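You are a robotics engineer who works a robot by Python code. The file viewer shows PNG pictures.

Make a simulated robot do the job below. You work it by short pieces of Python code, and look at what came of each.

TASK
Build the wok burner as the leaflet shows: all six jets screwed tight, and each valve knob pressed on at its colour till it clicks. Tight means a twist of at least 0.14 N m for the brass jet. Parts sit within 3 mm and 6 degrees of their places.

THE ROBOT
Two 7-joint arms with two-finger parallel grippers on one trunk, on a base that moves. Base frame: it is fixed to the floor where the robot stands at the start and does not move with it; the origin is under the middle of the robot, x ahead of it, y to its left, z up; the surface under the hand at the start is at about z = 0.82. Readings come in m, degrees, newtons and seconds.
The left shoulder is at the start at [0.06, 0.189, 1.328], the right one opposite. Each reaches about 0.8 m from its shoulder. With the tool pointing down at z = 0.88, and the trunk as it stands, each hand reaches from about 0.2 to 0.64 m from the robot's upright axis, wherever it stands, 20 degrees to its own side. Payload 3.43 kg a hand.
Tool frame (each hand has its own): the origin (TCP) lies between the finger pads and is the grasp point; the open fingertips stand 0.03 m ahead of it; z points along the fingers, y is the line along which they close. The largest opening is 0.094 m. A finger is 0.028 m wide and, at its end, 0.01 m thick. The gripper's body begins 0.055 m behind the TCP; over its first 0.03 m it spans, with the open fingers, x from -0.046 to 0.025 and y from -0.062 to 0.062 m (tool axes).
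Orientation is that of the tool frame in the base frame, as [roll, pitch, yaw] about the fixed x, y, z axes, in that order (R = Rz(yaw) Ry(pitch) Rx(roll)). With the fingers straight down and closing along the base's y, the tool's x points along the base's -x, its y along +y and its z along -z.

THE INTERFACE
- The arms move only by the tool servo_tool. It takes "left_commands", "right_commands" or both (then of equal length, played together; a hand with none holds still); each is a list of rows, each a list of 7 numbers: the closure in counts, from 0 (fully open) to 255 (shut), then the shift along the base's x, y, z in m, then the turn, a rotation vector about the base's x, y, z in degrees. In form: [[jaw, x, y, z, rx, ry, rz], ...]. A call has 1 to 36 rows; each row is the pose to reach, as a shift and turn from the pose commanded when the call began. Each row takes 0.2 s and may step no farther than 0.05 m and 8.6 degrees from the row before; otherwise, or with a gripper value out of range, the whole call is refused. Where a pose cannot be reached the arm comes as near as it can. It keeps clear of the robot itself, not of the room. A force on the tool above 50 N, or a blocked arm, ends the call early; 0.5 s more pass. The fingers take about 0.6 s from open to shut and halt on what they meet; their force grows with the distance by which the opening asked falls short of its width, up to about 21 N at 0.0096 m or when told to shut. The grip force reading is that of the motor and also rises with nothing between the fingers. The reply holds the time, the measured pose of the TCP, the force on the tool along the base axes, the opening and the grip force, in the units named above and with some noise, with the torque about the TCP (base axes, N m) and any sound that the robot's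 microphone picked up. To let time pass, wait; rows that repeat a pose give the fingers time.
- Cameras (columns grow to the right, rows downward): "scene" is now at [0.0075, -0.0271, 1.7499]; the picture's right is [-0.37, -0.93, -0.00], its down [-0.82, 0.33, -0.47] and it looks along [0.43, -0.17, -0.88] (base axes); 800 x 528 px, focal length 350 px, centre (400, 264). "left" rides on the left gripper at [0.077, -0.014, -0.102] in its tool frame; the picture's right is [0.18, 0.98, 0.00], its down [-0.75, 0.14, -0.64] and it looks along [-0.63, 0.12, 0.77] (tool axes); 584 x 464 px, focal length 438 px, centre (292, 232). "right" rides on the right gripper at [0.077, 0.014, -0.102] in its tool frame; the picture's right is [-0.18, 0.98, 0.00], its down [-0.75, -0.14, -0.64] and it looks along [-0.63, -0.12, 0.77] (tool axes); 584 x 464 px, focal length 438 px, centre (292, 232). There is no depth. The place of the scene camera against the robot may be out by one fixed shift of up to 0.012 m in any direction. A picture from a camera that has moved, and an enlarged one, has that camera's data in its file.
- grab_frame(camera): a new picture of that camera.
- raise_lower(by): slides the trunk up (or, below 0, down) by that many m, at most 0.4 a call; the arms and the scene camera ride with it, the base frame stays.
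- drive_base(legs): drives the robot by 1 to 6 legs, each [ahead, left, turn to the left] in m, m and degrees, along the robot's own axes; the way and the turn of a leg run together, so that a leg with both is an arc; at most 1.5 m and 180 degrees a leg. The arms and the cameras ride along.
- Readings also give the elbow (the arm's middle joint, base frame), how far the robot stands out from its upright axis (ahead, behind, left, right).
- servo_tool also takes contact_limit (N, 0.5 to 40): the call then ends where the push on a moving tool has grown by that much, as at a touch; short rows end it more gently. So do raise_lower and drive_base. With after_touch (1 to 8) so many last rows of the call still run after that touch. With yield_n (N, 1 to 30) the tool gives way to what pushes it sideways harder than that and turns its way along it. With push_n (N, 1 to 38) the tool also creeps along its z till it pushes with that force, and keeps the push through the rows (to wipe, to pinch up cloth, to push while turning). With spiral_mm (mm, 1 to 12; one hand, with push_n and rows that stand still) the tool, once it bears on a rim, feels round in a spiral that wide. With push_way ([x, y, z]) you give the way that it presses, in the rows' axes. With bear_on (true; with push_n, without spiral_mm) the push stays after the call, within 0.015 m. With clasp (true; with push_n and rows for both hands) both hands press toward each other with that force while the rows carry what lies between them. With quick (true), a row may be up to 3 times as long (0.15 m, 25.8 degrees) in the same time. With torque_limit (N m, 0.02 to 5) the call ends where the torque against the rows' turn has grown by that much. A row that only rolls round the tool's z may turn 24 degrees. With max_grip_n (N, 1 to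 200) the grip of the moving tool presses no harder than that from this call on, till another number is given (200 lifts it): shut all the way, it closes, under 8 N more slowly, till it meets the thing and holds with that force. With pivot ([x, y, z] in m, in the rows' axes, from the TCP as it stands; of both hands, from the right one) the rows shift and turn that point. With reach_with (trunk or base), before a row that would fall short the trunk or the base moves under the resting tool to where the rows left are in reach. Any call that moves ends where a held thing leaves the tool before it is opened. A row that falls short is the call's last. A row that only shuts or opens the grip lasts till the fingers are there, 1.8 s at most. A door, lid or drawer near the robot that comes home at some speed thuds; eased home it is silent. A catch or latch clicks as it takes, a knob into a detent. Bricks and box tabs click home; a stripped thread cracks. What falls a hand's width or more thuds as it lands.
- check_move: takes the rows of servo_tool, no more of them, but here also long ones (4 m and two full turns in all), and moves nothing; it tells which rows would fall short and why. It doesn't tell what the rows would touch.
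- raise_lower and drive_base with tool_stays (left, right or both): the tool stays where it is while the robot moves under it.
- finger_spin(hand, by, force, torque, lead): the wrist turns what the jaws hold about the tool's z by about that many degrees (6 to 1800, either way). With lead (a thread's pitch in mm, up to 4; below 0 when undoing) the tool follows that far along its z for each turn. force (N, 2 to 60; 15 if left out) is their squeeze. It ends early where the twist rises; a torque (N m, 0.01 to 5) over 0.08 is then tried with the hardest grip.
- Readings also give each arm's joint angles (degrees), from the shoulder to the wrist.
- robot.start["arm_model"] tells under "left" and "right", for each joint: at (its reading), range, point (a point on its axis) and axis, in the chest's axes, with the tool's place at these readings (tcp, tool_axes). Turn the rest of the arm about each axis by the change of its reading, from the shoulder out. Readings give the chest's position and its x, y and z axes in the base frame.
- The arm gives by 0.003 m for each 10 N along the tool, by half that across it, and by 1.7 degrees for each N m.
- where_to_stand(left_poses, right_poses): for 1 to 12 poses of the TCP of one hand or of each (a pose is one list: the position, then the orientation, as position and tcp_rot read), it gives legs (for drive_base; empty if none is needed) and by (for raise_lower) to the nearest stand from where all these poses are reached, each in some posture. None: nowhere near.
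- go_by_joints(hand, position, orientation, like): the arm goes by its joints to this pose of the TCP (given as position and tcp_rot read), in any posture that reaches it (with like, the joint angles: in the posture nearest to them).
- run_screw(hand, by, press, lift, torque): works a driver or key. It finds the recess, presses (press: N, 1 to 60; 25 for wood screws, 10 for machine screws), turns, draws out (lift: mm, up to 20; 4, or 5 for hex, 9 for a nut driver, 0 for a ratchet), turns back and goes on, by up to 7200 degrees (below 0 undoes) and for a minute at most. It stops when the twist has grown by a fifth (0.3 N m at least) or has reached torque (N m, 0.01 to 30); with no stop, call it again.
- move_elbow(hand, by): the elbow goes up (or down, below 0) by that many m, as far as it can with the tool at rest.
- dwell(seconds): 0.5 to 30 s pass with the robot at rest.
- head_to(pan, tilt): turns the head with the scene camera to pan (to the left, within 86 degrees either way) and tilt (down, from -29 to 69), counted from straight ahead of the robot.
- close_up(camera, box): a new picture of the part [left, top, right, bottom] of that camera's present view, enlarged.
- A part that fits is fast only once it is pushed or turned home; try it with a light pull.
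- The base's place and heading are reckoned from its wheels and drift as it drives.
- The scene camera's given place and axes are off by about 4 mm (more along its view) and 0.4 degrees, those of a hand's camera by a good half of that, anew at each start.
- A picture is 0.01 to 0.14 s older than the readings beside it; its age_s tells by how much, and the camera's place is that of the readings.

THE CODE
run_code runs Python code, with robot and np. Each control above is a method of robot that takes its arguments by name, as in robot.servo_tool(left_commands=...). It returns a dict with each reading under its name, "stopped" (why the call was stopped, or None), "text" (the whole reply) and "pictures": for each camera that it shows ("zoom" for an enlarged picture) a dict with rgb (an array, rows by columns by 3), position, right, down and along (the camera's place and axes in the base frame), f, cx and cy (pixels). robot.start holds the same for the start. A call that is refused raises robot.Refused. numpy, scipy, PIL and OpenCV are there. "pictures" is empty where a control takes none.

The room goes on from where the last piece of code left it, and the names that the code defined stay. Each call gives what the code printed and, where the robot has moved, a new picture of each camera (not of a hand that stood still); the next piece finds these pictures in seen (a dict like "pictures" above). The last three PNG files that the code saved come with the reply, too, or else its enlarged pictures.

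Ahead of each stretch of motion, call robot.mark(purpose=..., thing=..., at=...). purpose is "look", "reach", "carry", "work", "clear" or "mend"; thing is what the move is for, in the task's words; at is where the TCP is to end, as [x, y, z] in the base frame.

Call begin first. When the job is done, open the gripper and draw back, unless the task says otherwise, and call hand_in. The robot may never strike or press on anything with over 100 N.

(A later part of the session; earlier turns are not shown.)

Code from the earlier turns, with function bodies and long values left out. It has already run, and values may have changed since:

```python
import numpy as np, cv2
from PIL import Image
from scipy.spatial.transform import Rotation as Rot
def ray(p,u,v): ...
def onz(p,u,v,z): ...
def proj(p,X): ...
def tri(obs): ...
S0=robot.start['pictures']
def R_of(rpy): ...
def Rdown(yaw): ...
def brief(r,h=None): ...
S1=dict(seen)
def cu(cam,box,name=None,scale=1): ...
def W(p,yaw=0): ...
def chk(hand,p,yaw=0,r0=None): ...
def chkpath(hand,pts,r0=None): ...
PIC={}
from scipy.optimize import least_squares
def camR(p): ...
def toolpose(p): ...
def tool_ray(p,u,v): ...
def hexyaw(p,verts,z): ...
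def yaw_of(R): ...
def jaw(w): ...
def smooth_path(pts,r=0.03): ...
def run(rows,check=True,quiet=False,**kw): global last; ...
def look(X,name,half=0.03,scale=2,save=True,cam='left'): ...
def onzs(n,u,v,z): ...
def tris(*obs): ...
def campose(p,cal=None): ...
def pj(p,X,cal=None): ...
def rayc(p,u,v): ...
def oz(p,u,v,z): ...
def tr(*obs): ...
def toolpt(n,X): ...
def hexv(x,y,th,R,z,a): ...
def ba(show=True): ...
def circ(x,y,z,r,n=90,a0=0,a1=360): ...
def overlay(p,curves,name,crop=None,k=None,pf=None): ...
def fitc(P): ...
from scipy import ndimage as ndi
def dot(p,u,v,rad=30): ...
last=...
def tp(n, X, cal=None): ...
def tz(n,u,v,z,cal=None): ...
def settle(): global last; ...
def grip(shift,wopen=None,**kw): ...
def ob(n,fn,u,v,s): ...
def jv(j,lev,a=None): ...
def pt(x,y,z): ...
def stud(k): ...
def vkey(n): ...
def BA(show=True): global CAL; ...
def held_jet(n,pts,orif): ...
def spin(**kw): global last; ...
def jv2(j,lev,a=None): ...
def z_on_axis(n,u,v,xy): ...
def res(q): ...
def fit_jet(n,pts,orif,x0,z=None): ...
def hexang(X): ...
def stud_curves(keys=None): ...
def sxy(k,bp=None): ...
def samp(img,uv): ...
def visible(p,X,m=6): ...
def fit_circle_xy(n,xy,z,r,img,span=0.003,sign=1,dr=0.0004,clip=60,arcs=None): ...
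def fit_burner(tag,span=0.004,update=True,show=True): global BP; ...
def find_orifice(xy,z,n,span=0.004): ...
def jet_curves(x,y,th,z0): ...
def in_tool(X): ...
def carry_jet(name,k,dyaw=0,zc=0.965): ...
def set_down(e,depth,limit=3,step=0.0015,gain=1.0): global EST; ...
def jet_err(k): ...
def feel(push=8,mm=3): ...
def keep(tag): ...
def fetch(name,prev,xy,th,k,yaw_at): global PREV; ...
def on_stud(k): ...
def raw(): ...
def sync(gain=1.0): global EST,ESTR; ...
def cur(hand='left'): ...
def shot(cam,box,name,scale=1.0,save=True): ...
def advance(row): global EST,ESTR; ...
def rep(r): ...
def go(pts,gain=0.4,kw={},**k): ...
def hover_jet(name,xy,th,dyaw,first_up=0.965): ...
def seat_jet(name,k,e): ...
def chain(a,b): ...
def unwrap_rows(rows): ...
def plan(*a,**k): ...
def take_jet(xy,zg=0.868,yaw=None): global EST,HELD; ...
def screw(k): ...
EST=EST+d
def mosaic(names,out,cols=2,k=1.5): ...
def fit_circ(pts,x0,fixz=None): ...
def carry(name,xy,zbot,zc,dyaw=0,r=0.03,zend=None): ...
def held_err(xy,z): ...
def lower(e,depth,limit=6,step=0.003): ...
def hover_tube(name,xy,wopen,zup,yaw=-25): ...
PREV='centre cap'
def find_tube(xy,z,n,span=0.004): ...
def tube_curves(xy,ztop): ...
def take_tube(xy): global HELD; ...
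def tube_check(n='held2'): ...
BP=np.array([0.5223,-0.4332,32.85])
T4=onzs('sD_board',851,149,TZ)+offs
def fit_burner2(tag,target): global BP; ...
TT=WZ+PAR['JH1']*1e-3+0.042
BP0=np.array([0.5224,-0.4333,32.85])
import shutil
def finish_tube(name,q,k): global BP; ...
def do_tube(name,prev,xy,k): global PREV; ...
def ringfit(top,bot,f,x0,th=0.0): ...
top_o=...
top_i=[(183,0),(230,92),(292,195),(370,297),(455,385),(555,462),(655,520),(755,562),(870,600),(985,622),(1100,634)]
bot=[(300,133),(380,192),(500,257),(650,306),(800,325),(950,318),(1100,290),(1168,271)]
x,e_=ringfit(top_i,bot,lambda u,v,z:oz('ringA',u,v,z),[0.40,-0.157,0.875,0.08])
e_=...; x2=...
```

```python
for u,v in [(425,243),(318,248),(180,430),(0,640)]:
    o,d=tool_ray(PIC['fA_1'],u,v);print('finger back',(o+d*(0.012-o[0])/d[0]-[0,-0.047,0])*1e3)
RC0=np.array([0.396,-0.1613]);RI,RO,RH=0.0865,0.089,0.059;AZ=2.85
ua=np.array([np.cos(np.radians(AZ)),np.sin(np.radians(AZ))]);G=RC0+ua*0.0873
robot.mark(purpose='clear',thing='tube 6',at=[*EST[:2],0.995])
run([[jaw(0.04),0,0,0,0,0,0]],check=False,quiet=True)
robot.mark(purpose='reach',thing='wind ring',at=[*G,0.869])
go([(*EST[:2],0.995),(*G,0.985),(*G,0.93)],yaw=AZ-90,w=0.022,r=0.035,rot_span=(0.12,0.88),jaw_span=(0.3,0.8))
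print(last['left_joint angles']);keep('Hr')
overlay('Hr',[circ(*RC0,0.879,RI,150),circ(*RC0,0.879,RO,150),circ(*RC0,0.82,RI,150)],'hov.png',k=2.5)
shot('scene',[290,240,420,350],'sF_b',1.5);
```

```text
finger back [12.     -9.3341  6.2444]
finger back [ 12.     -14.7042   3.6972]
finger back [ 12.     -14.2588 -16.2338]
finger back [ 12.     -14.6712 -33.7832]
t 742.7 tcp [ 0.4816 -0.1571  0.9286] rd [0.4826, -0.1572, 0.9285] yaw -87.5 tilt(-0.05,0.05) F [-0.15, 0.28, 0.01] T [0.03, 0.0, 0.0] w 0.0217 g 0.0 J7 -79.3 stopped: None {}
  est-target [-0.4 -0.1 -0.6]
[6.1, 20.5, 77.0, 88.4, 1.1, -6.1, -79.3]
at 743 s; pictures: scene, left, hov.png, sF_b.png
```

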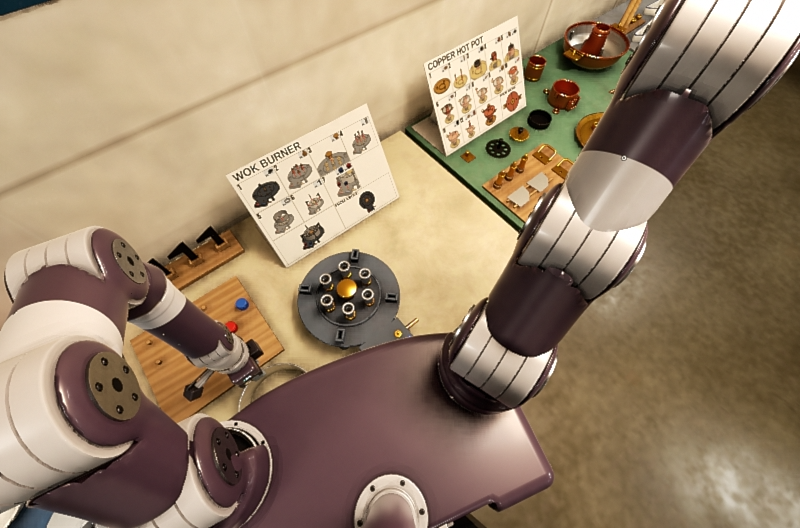

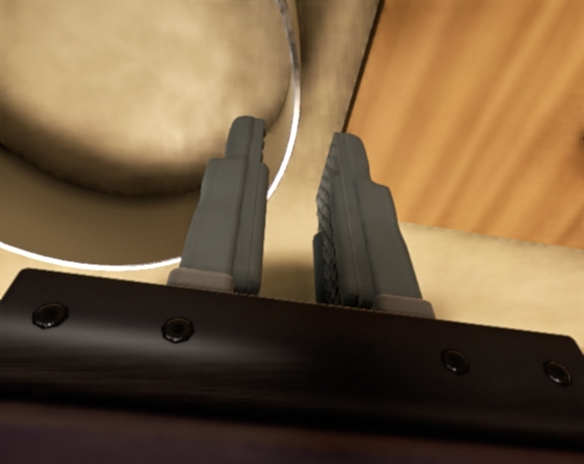

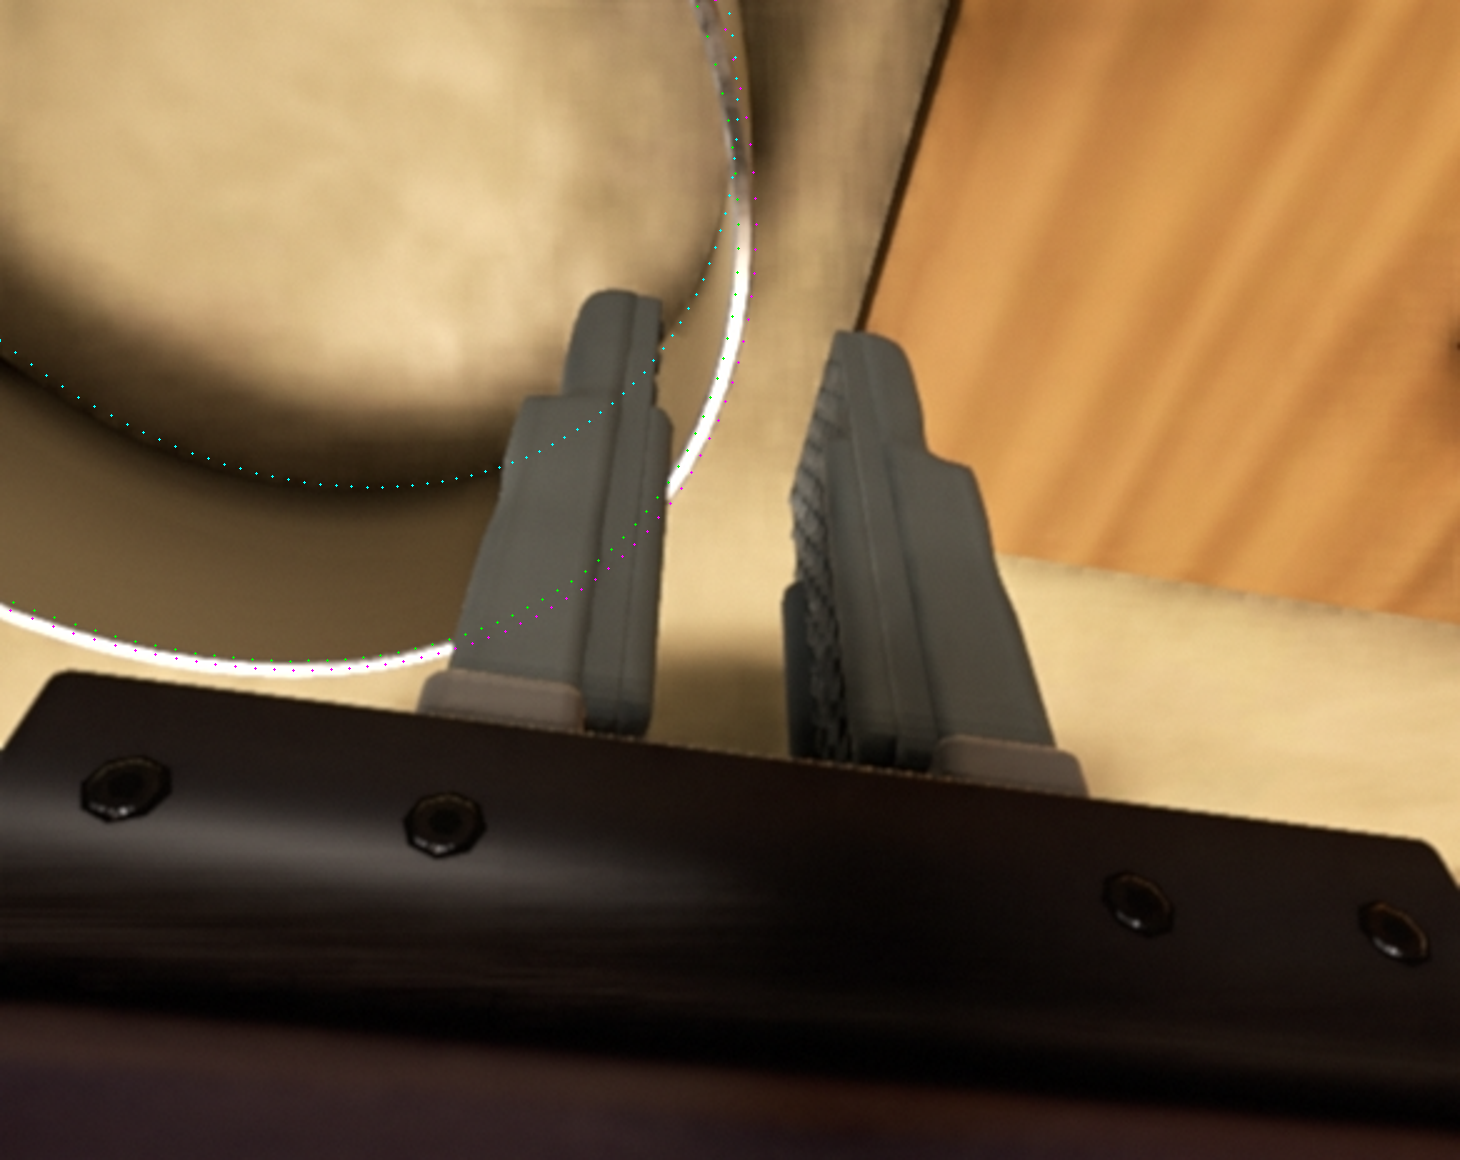

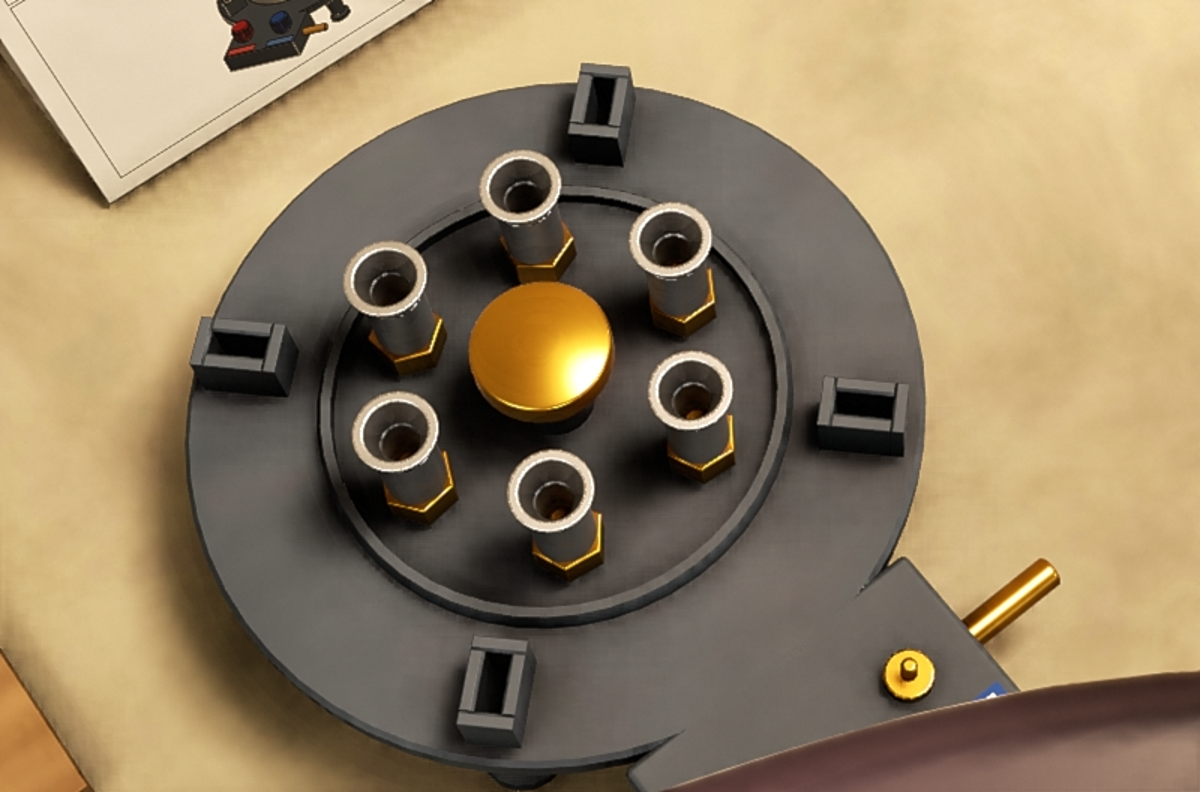

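```python
def ring_pts(pose,r,dz,a):
    x,y,z,rx,ry=pose;P=np.stack([r*np.cos(a),r*np.sin(a),np.full(len(a),dz)],1)
    return Rot.from_rotvec([rx,ry,0]).apply(P)+[x,y,z]
def finger_mask(n,uv,w):
    # rough mask of fingers and palm in native pixels
    p=PIC[n];u=(uv[:,0]/p['scale']-p['cx'])/p['f']*438.2+292;v=(uv[:,1]/p['scale']-p['cy'])/p['f']*438.2+232
    m=v>262+0.115*u-6
    PIC['_n']=dict(f=438.2,cx=292,cy=232,scale=1)
    for sg in (-1,1):
        c=[[x,sg*(w/2+y),z] for x in (-.0155,.0155) for y,z in ((-.002,.031),(.012,.031),(.017,.006),(.017,-.05),(-.003,-.05))]
        hull=cv2.convexHull(tp('_n',np.array(c)).astype(np.float32))
        m|=np.array([cv2.pointPolygonTest(hull,(float(a),float(b)),True)>-2 for a,b in zip(u,v)])
    return m
def ridge_obs(names,pose,r,dz,w,search=0.003,half=0.0012,thr=25,mode='ridge',sign=1):
    O=[];a=np.radians(np.arange(0,360,2.0))
    for n in names:
        p=PIC[n];img=ndi.gaussian_filter(p['rgb'][...,2].astype(float),0.8)
        ds=np.arange(-search-2*half-0.001,search+2*half+0.001,0.0001)
        UV=np.stack([pj(p,ring_pts(pose,r+d,dz,a)) for d in ds],1);mid=UV[:,len(ds)//2]
        ok=(UV.min(1)>4).all(1)&(UV[...,0].max(1)<1164)&(UV[...,1].max(1)<924)&~finger_mask(n,UV[:,0],w)&~finger_mask(n,UV[:,-1],w)
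        for i in np.where(ok)[0]:
            pr=samp(img,UV[i]/2);h=int(half/0.0001)
            js=np.arange(2*h+6,len(ds)-2*h-6)
            if mode=='ridge': sc=np.array([pr[j-h+3:j+h-2].mean()-max(pr[j-2*h-3:j-h-3].mean(),pr[j+h+4:j+2*h+4].mean()) for j in js])
            else: sc=np.array([sign*(pr[j-5:j].mean()-pr[j+1:j+6].mean()) for j in js])
            j=js[sc.argmax()]
            if sc.max()>thr: O.append((n,*UV[i,j]))
    return O
def circ_res(O,pose,r,dz):
    x,y,z,rx,ry=pose;R=Rot.from_rotvec([rx,ry,0]);nz=R.apply([0,0,1]);c=np.array([x,y,z])+nz*dz;o=[]
    for n,u,v in O:
        o0,d=rayc(n,u,v);X=o0+d*((c-o0)@nz)/(d@nz);o.append(np.linalg.norm(X-c)-r)
    return np.array(o)*1e3
RM=0.0878
O=ridge_obs([f'Hr_{i}' for i in range(4)],[*RC0,0.879,0,0],RM,0,0.022);print(len(O))
s=least_squares(lambda q:circ_res(O,[q[0],q[1],q[2],0,0],RM,0),[*RC0,0.879],x_scale=1e-3,loss='soft_l1',f_scale=0.3);print(s.x,np.median(abs(s.fun)))
s=least_squares(lambda q:circ_res(O,[q[0],q[1],0.879,0,0],q[2],0),[*RC0,RM],x_scale=1e-3,loss='soft_l1',f_scale=0.3);print(s.x,np.median(abs(s.fun)))
RC1=s.x[:2];RM=s.x[2];G=RC1+ua*(RM-0.0004);print(G)
```

```text
4
[ 0.3957 -0.1602  0.882 ] 0.016523938688013662
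[ 0.3943 -0.1618  0.0895] 0.016846109063967107
[ 0.4833 -0.1574]
at 743 s; pictures: none, as the robot has not moved
```

```python
a=np.radians(np.arange(0,360,10.0))
uv=pj('Hr_0',ring_pts([*RC0,0.879,0,0],0.0878,0,a));print(np.c_[np.degrees(a),uv,finger_mask('Hr_0',uv,0.022)].round(0)[(uv>0).all(1)&(uv<1168).all(1)])
print({k:v for k,v in PIC['Hr_0'].items() if k in('f','cx','cy','scale')})
Image.fromarray(PIC['Hr_0']['rgb']).save('m1.png')
```

```text
[[  30. 1155.   80.    0.]
 [ 250.   35.  977.    0.]
 [ 260.  172. 1022.    0.]
 [ 270.  305. 1051.    0.]
 [ 280.  434. 1064.    0.]
 [ 290.  557. 1062.    0.]
 [ 300.  674. 1044.    1.]
 [ 310.  784. 1010.    1.]
 [ 320.  886.  960.    1.]
 [ 330.  978.  893.    1.]
 [ 340. 1058.  807.    1.]
 [ 350. 1123.  702.    0.]]
{'f': 876.5, 'cx': 584.0, 'cy': 464.0, 'scale': 2}
at 743 s; pictures: m1.png
```

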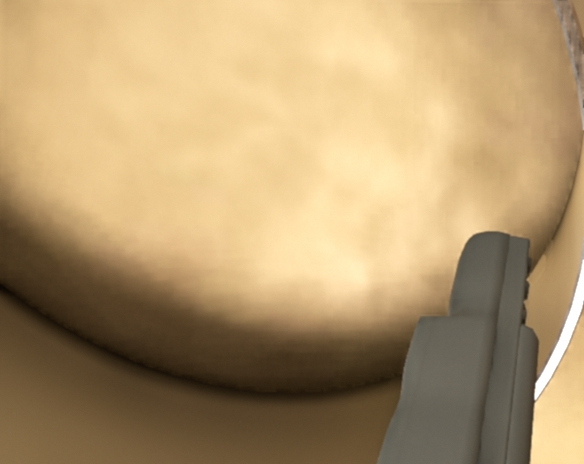

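```python
def ring_tiles(tag):
    shot('left',[150,0,402,200],tag+'a',2,save=False);shot('left',[0,110,252,310],tag+'b',2,save=False);shot('left',[0,0,252,200],tag+'c',2,save=False);return [tag+c for c in 'abc']
def ridge_obs(names,pose,r,dz,w,search=0.003,half=0.0012,thr=25,mode='ridge',sign=1,ch=2):
    O=[];a=np.radians(np.arange(0,360,1.5))
    for n in names:
        p=PIC[n];img=ndi.gaussian_filter(p['rgb'][...,ch].astype(float),0.8);h=int(round(half/0.0001));ns=int(round(search/0.0001));m=2*h+6
        ds=np.arange(-ns-m,ns+m+1)*0.0001
        UV=np.stack([pj(p,ring_pts(pose,r+d,dz,a)) for d in ds],1)
        ok=(UV.min(1)>2).all(1)&(UV[...,0].max(1)<1166)&(UV[...,1].max(1)<926)&~finger_mask(n,UV[:,m],w)&~finger_mask(n,UV[:,-m],w)
        for i in np.where(ok)[0]:
            pr=samp(img,UV[i]/2);js=np.arange(m,len(ds)-m)
            if mode=='ridge': sc=np.array([pr[j-h+2:j+h-1].mean()-max(pr[j-2*h-2:j-h-2].mean(),pr[j+h+3:j+2*h+3].mean()) for j in js])
            else: sc=np.array([sign*(pr[j-5:j].mean()-pr[j+1:j+6].mean()) for j in js])
            j=js[sc.argmax()]
            if sc.max()>thr and m<j<len(ds)-m-1: O.append((n,*UV[i,j]))
    return O
O=ridge_obs(ring_tiles('Hr'),[*RC0,0.879,0,0],0.0878,0,0.022);print(len(O))
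s=least_squares(lambda q:circ_res(O,[q[0],q[1],q[2],0,0],0.0878,0),[*RC0,0.879],x_scale=1e-3,loss='soft_l1',f_scale=0.3);print(s.x,np.median(abs(s.fun)))
s=least_squares(lambda q:circ_res(O,[q[0],q[1],0.879,0,0],q[2],0),[*RC0,0.0878],x_scale=1e-3,loss='soft_l1',f_scale=0.3);print(s.x,np.median(abs(s.fun)))
RC1=s.x[:2];RM=s.x[2];G=RC1+ua*(RM-0.0004);print(G)
```

```text
35
[ 0.3951 -0.1617  0.8807] 0.0655963935432824
[ 0.3944 -0.1626  0.0888] 0.06576194442445282
[ 0.4826 -0.1582]
at 743 s; pictures: 1034_zoom.png, 1035_zoom.png, 1036_zoom.png
```

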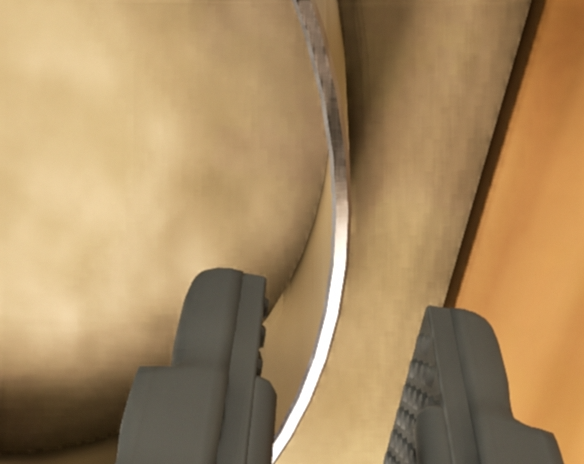

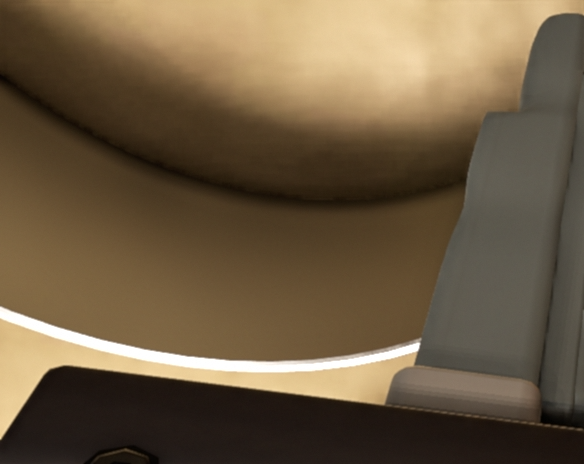

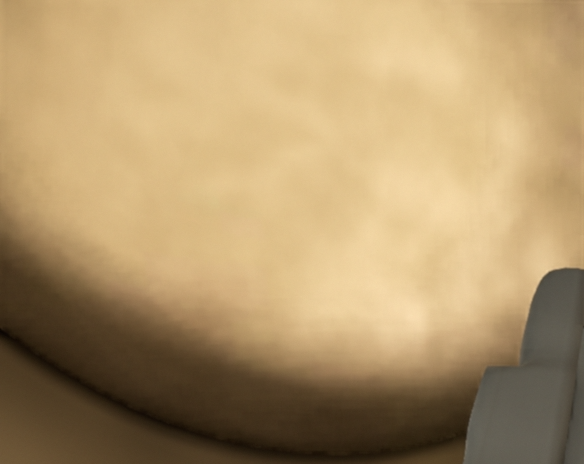

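```python
RC1=np.array([0.395,-0.162]);G=np.array([0.4826,-0.1577])
go([(*G,0.867)],v=0.02)
r=grip(np.zeros(3));settle();sync(0.3)
O=ridge_obs(ring_tiles('Gr'),[*RC1,0.88,0,0],0.088,0,0.004);print(len(O))
s=least_squares(lambda q:circ_res(O,[q[0],q[1],0.88,0,0],0.088,0),[*RC1],x_scale=1e-3,loss='soft_l1',f_scale=0.3);print(s.x,np.median(abs(s.fun)))
RING0=in_tool([*s.x,0.88]);print(RING0);keep('Gr')
robot.mark(purpose='carry',thing='wind ring',at=[0.61,-0.429,0.928])
go([EST+[0,0,0.025]],v=0.008);ring_tiles('Lr');keep('Lr')
mosaic(['Gr','Lr'],'m1.png')
```

```text
t 744.6 tcp [ 0.4824 -0.1583  0.8665] rd [0.4818, -0.1562, 0.8652] yaw -87.5 tilt(0.39,-0.21) F [0.06, 0.23, -0.32] T [-0.01, 0.0, -0.02] w 0.0217 g 0.2 J7 -77.9 stopped: None {}
  est-target [-0.2  0.2 -0.5]
t 745.1 tcp [ 0.4823 -0.1575  0.8668] rd [0.4814, -0.1563, 0.8655] yaw -87.5 tilt(0.15,-0.09) F [-0.45, 0.26, -0.1] T [0.07, 0.05, -0.08] w 0.0062 g 21.1 J7 -78.1 stopped: None {}
0
numpy/_core/fromnumeric.py:3860: RuntimeWarning: Mean of empty slice.
  return _methods._mean(a, axis=axis, dtype=dtype,
numpy/_core/_methods.py:144: RuntimeWarning: invalid value encountered in scalar divide
  ret = ret.dtype.type(ret / rcount)
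[ 0.395 -0.162] nan
[-0.0007 -0.0874 -0.0138]
t 747.8 tcp [ 0.4833 -0.1585  0.8927] rd [0.4839, -0.1576, 0.8936] yaw -87.5 tilt(0.08,-0.01) F [0.18, -0.32, -5.82] T [-0.01, -0.46, 0.0] w 0.0067 g 20.5 J7 -78.4 stopped: None {}
  est-target [ 0.5 -0.3  0.7]
at 748 s; pictures: scene, left, m1.png
```

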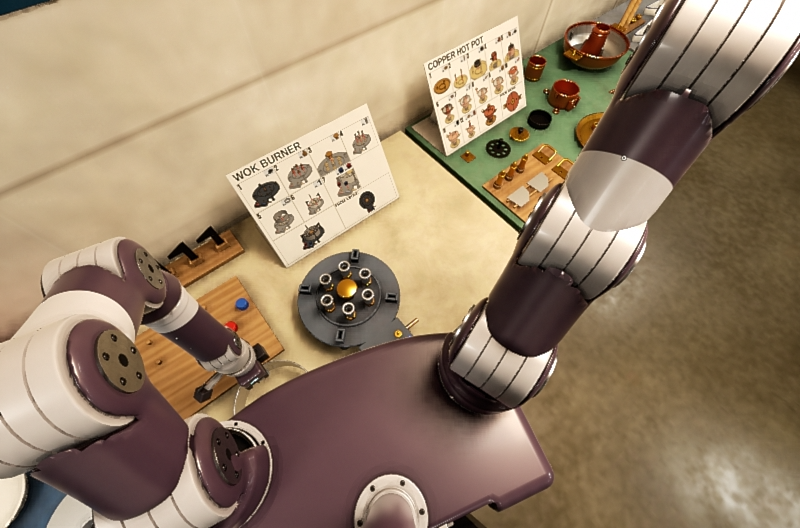

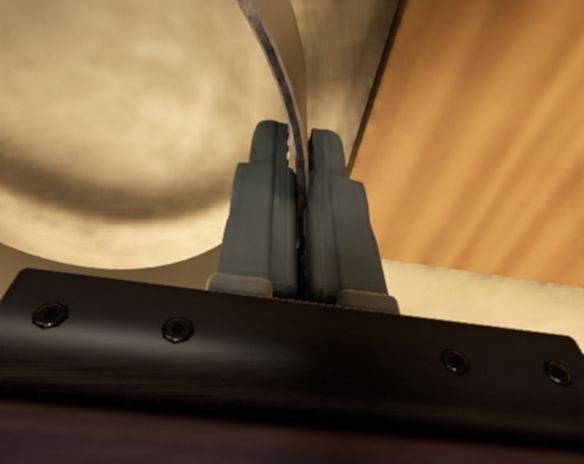

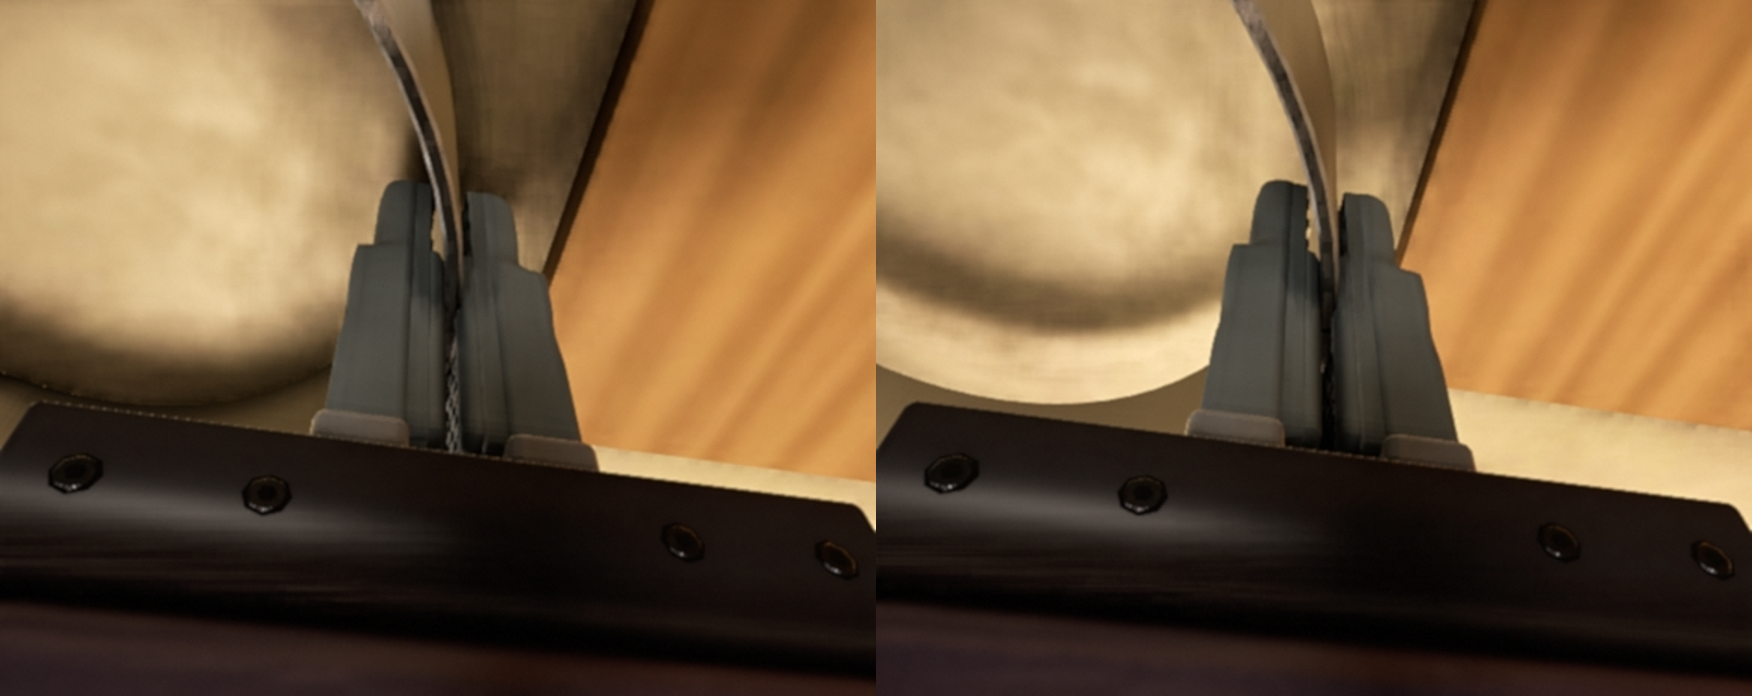

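```python
import inspect
print(cur())
```

```text
(array([ 0.4828, -0.1576,  0.8921]), Rotation.from_matrix(array([[-0.0445,  0.999 ,  0.0005],
                            [ 0.999 ,  0.0445, -0.0001],
                            [-0.0001,  0.0005, -1.    ]])))
at 748 s; pictures: none, as the robot has not moved
```

```python
shot('left',[0,0,584,464],'a',2)
shot('scene',[250,60,650,324],'b',1.5)
print(RING0, last['left_force'] if 'left_force' in last else last.keys())
print(last['text'])
```

```text
[-0.0007 -0.0874 -0.0138] dict_keys(['stopped', 'text', 'time_s', 'left_position', 'left_tcp_rot', 'left_ft_force', 'left_mean force', 'left_wrist_torque', 'left_grip_width', 'left_gripper_force', 'left_joint angles', 'left_elbow', 'right_position', 'right_tcp_rot', 'right_ft_force', 'right_mean force', 'right_wrist_torque', 'right_grip_width', 'right_gripper_force', 'right_joint angles', 'right_elbow', 'trunk travel left (down, up)', 'robot x, y, heading', 'stands out', 'chest position', 'chest axes', 'head pan, tilt', 'pictures'])
time_s: 747.8
left_position: [0.4839, -0.1576, 0.8936]
left_tcp_rot: [179.9, 0.0, 92.4]
left_ft_force: [-0.4, 0.4, -5.6]
left_mean force: [0.18, -0.32, -5.82]
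left_wrist_torque: [-0.01, -0.46, 0.0]
left_grip_width: 0.0067
left_gripper_force: 20.5
left_joint angles: [5.9, 29.7, 77.9, 80.6, 0.3, -8.3, -78.4]
left_elbow: [0.485, -0.1585, 1.3722]
right_position: [0.2818, -0.7972, 1.14]
right_tcp_rot: [179.9, -0.2, 164.7]
right_ft_force: [-0.1, -0.8, 0.3]
right_mean force: [0.7, 0.07, -0.09]
right_wrist_torque: [0.03, 0.01, 0.02]
right_grip_width: 0.0939
right_gripper_force: 0.1
right_joint angles: [55.0, 34.8, -12.0, 132.3, -0.1, 24.9, -54.9]
right_elbow: [0.2303, -0.6599, 1.5748]
trunk travel left (down, up): [-0.883, 0.107]
robot x, y, heading: [0.1588, -0.2891, -15.4]
stands out: [0.352, 0.253, 0.307, 0.521]
chest position: [0.1627, -0.2888, 1.3126]
chest axes: [[0.9645, -0.264, -0.0012], [0.264, 0.9645, 0.0006], [0.001, -0.0009, 1.0]]
head pan, tilt: [-21.8, 62.1]
at 748 s; pictures: a.png, b.png
```

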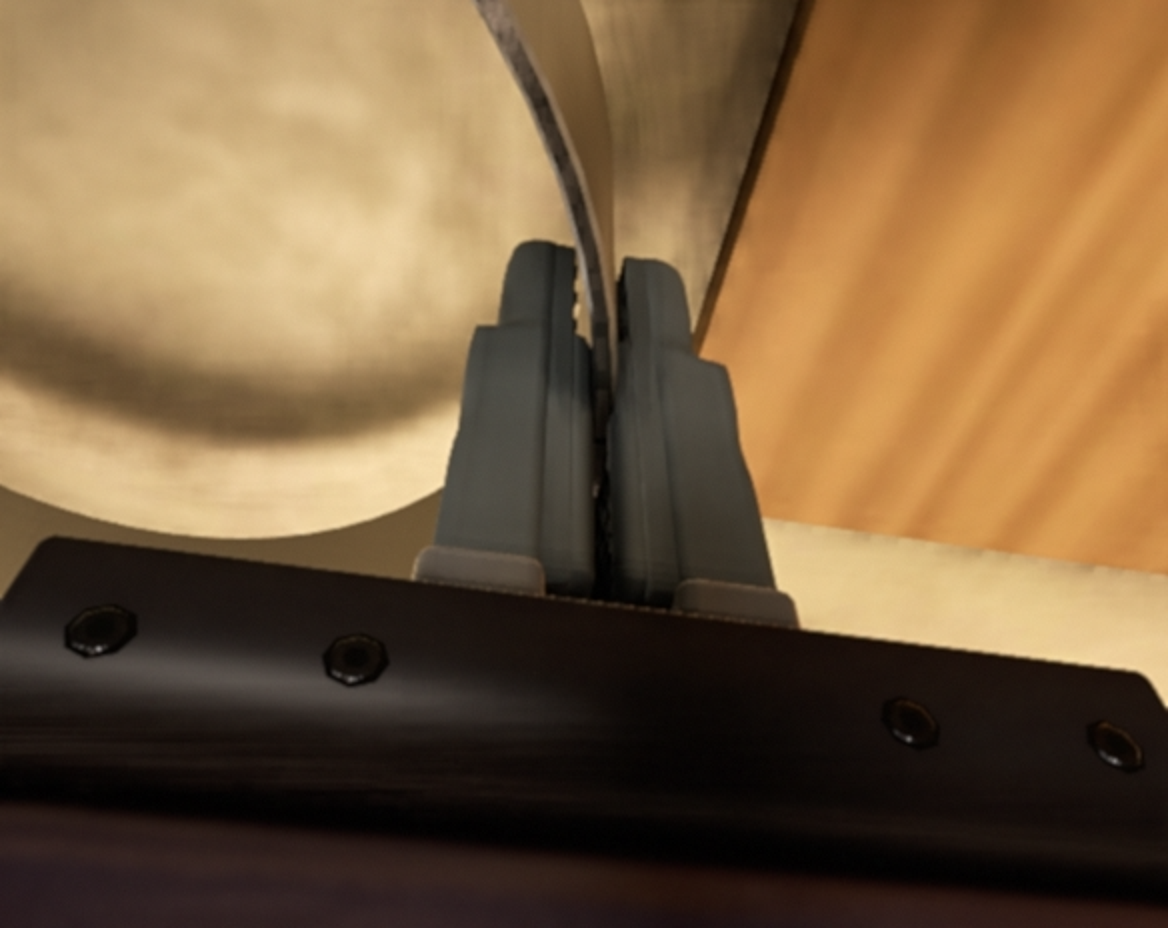

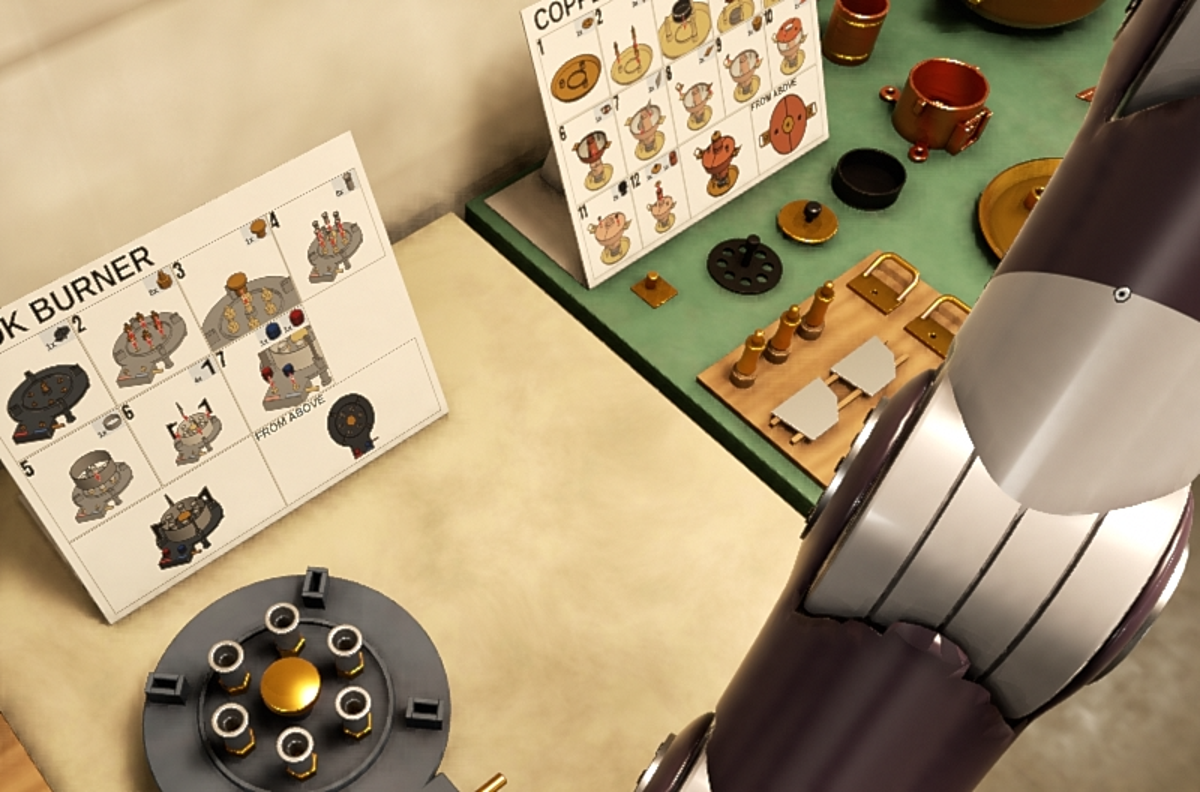

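```python
shot('scene',[330,230,570,388],'sockS',2,save=False)
for n,b in (('sk1',[335,270,395,310]),('sk2',[390,235,450,275]),('sk3',[425,275,485,315]),('sk4',[380,320,440,360])): shot('scene',b,n,2,save=False)
Image.fromarray(PIC['Gr']['rgb']).resize((1168,928)).save('g.png')
```

```text
at 748 s; pictures: g.png
```

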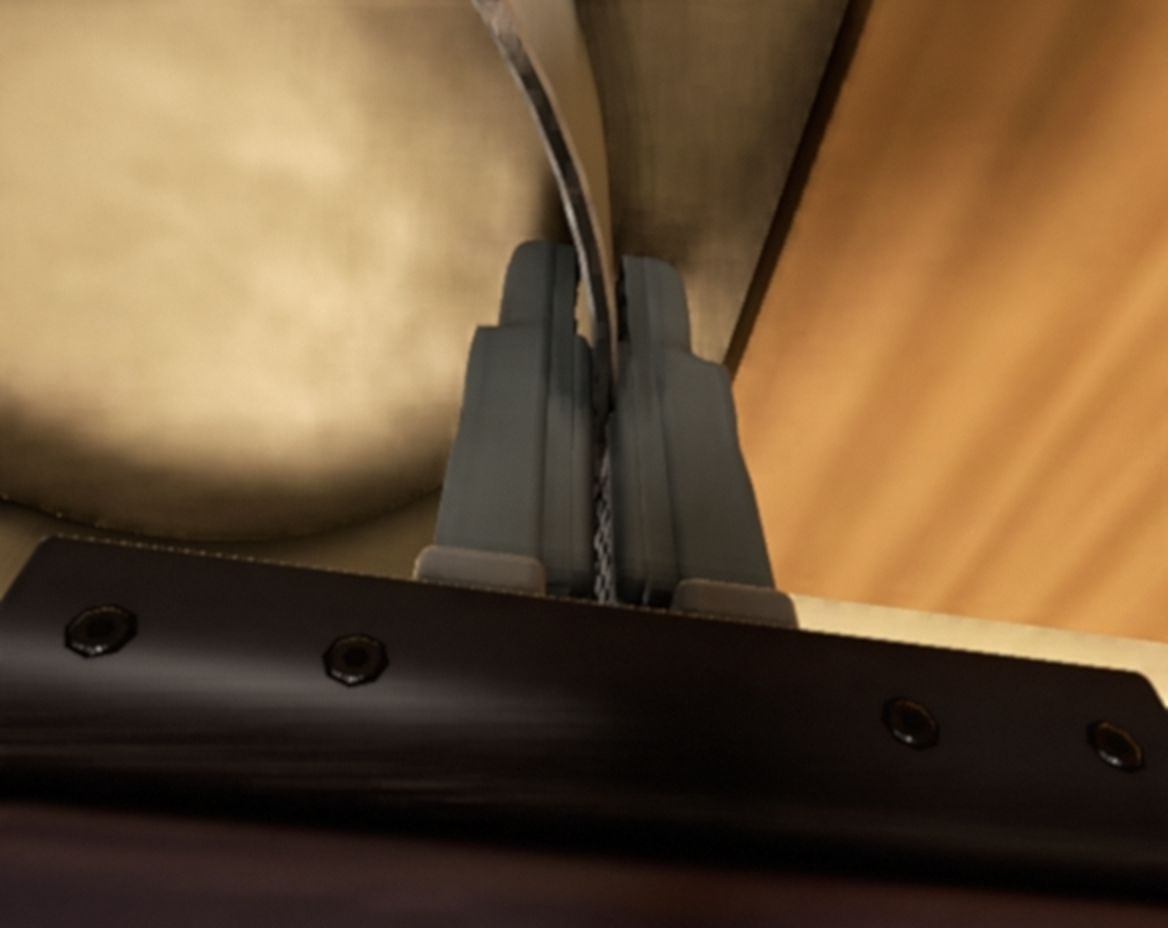

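```python
t,R=cur()
RB=np.array([-0.0007,-0.0874+0.0003,0.0465])   # ring bottom centre in tool frame
o=R.apply(RB);T=np.r_[BP0[:2],0.897]-o;print(T,BP,BP0)
robot.mark(purpose='carry',thing='wind ring',at=[T[0],T[1],T[2]-0.016])
go([(t[0],t[1],1.02),(T[0],T[1],1.02),T],dyaw=0,r=0.025)
keep('Rh');shot('left',[0,0,584,464],'a',2);shot('scene',[310,210,490,329],'b',1.5)
```

```text
[ 0.6094 -0.4287  0.9435] [ 0.5219 -0.4329 32.8174] [ 0.5224 -0.4333 32.85  ]
t 751.9 tcp [ 0.6088 -0.4301  0.9439] rd [0.6096, -0.4288, 0.9428] yaw -87.5 tilt(0.15,-0.02) F [-0.1, -0.03, -5.58] T [0.01, -0.48, 0.01] w 0.0067 g 20.9 J7 -45.3 stopped: None {}
  est-target [-0.1 -0.3 -0.1]
at 752 s; pictures: scene, left, a.png, b.png
```

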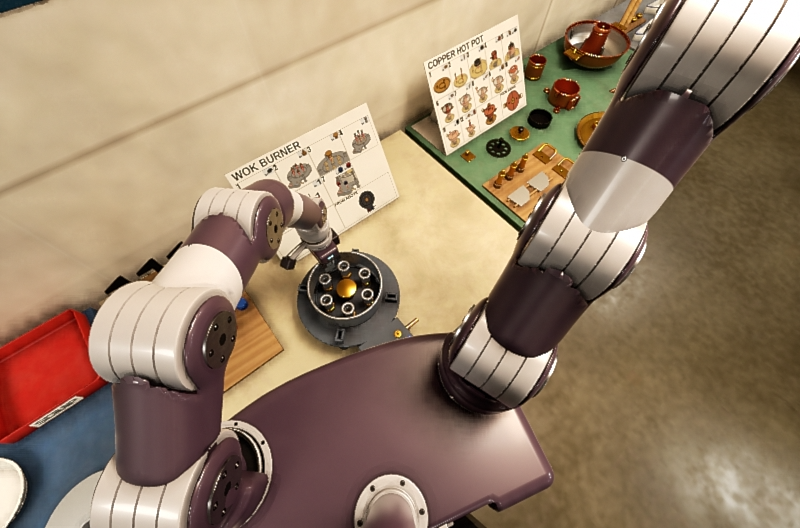

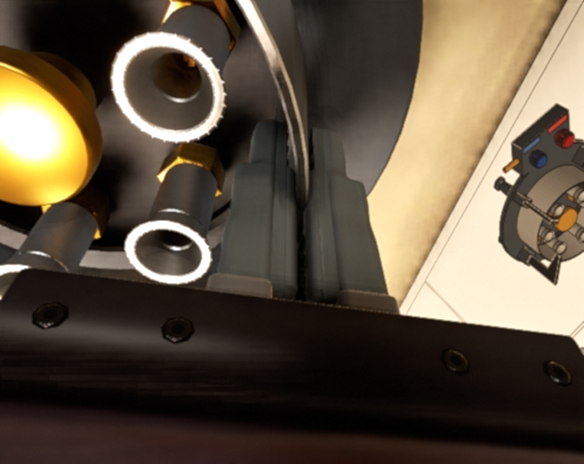

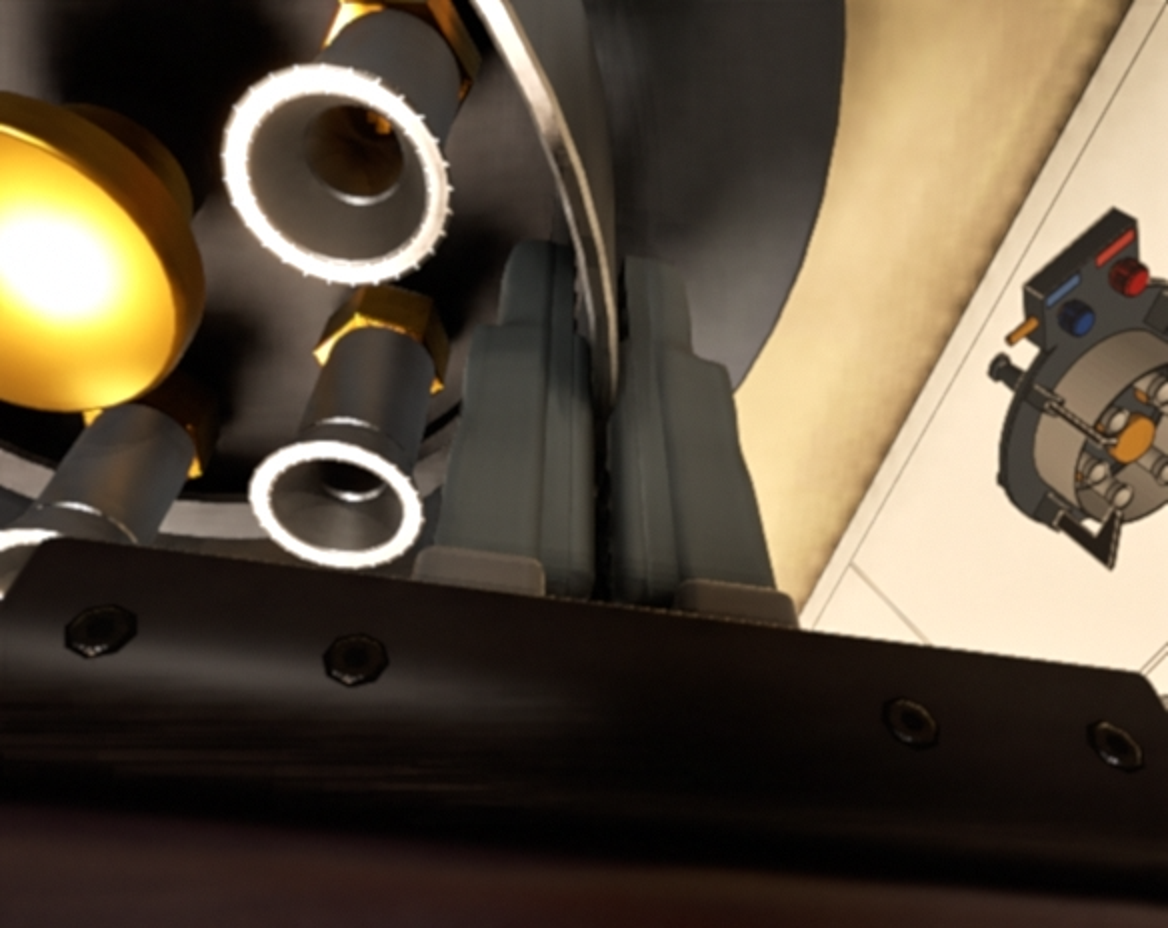

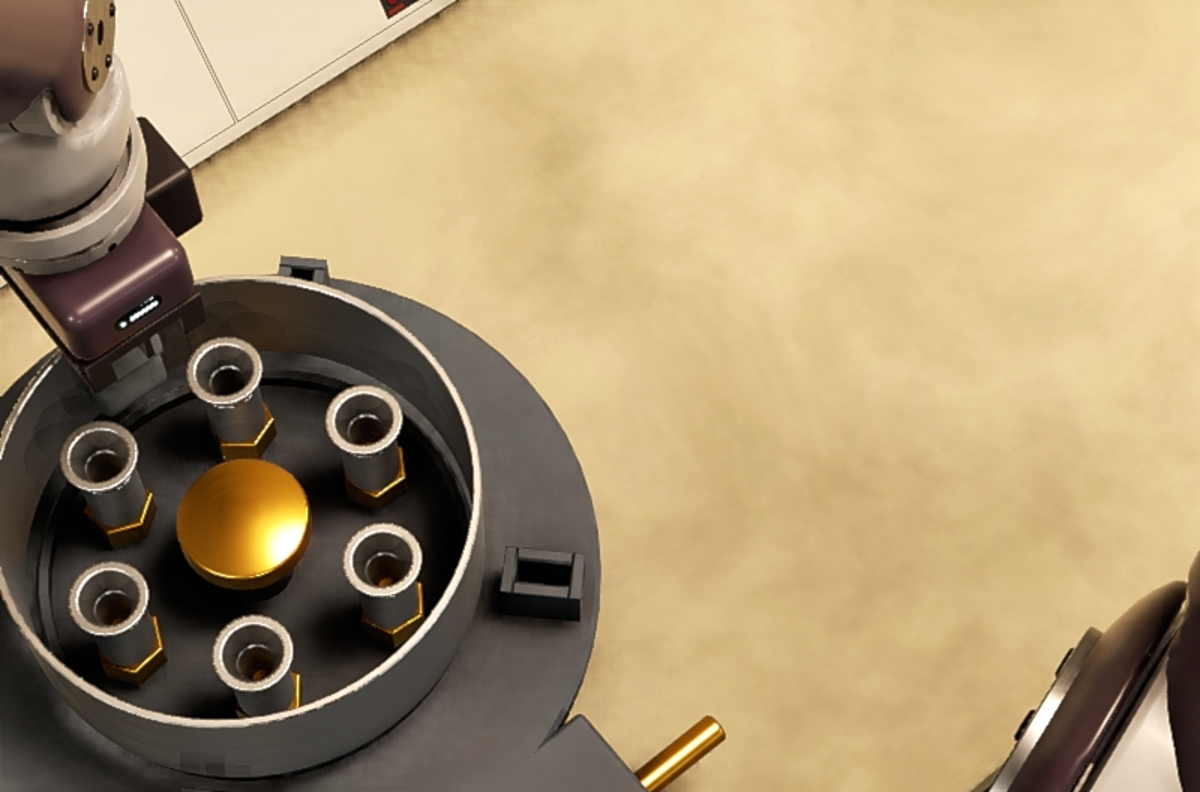

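```python
BP=BP0.copy()
for k in ['s5','s0']:
    xy,sc=find_tube(sxy(k),TT,'Rh'+k,0.004);print(k,np.round((xy-sxy(k))*1e3,2),round(sc,2))
t,R=cur();print('ring bottom centre',t+R.apply(RB),'burner',BP0)
p=shot('scene',[295,240,400,335],'rs',2)
print(p['rgb'].shape,p['f'],p['position'])
```

```text
s5 [-0.37  0.32] 1.0
s0 [-0.49  0.99] 1.0
ring bottom centre [ 0.5224 -0.4335  0.8969] burner [ 0.5224 -0.4333 32.85  ]
(528, 800, 3) 1946.1 [ 0.1624 -0.3181  1.7326]
at 752 s; pictures: rs.png
```

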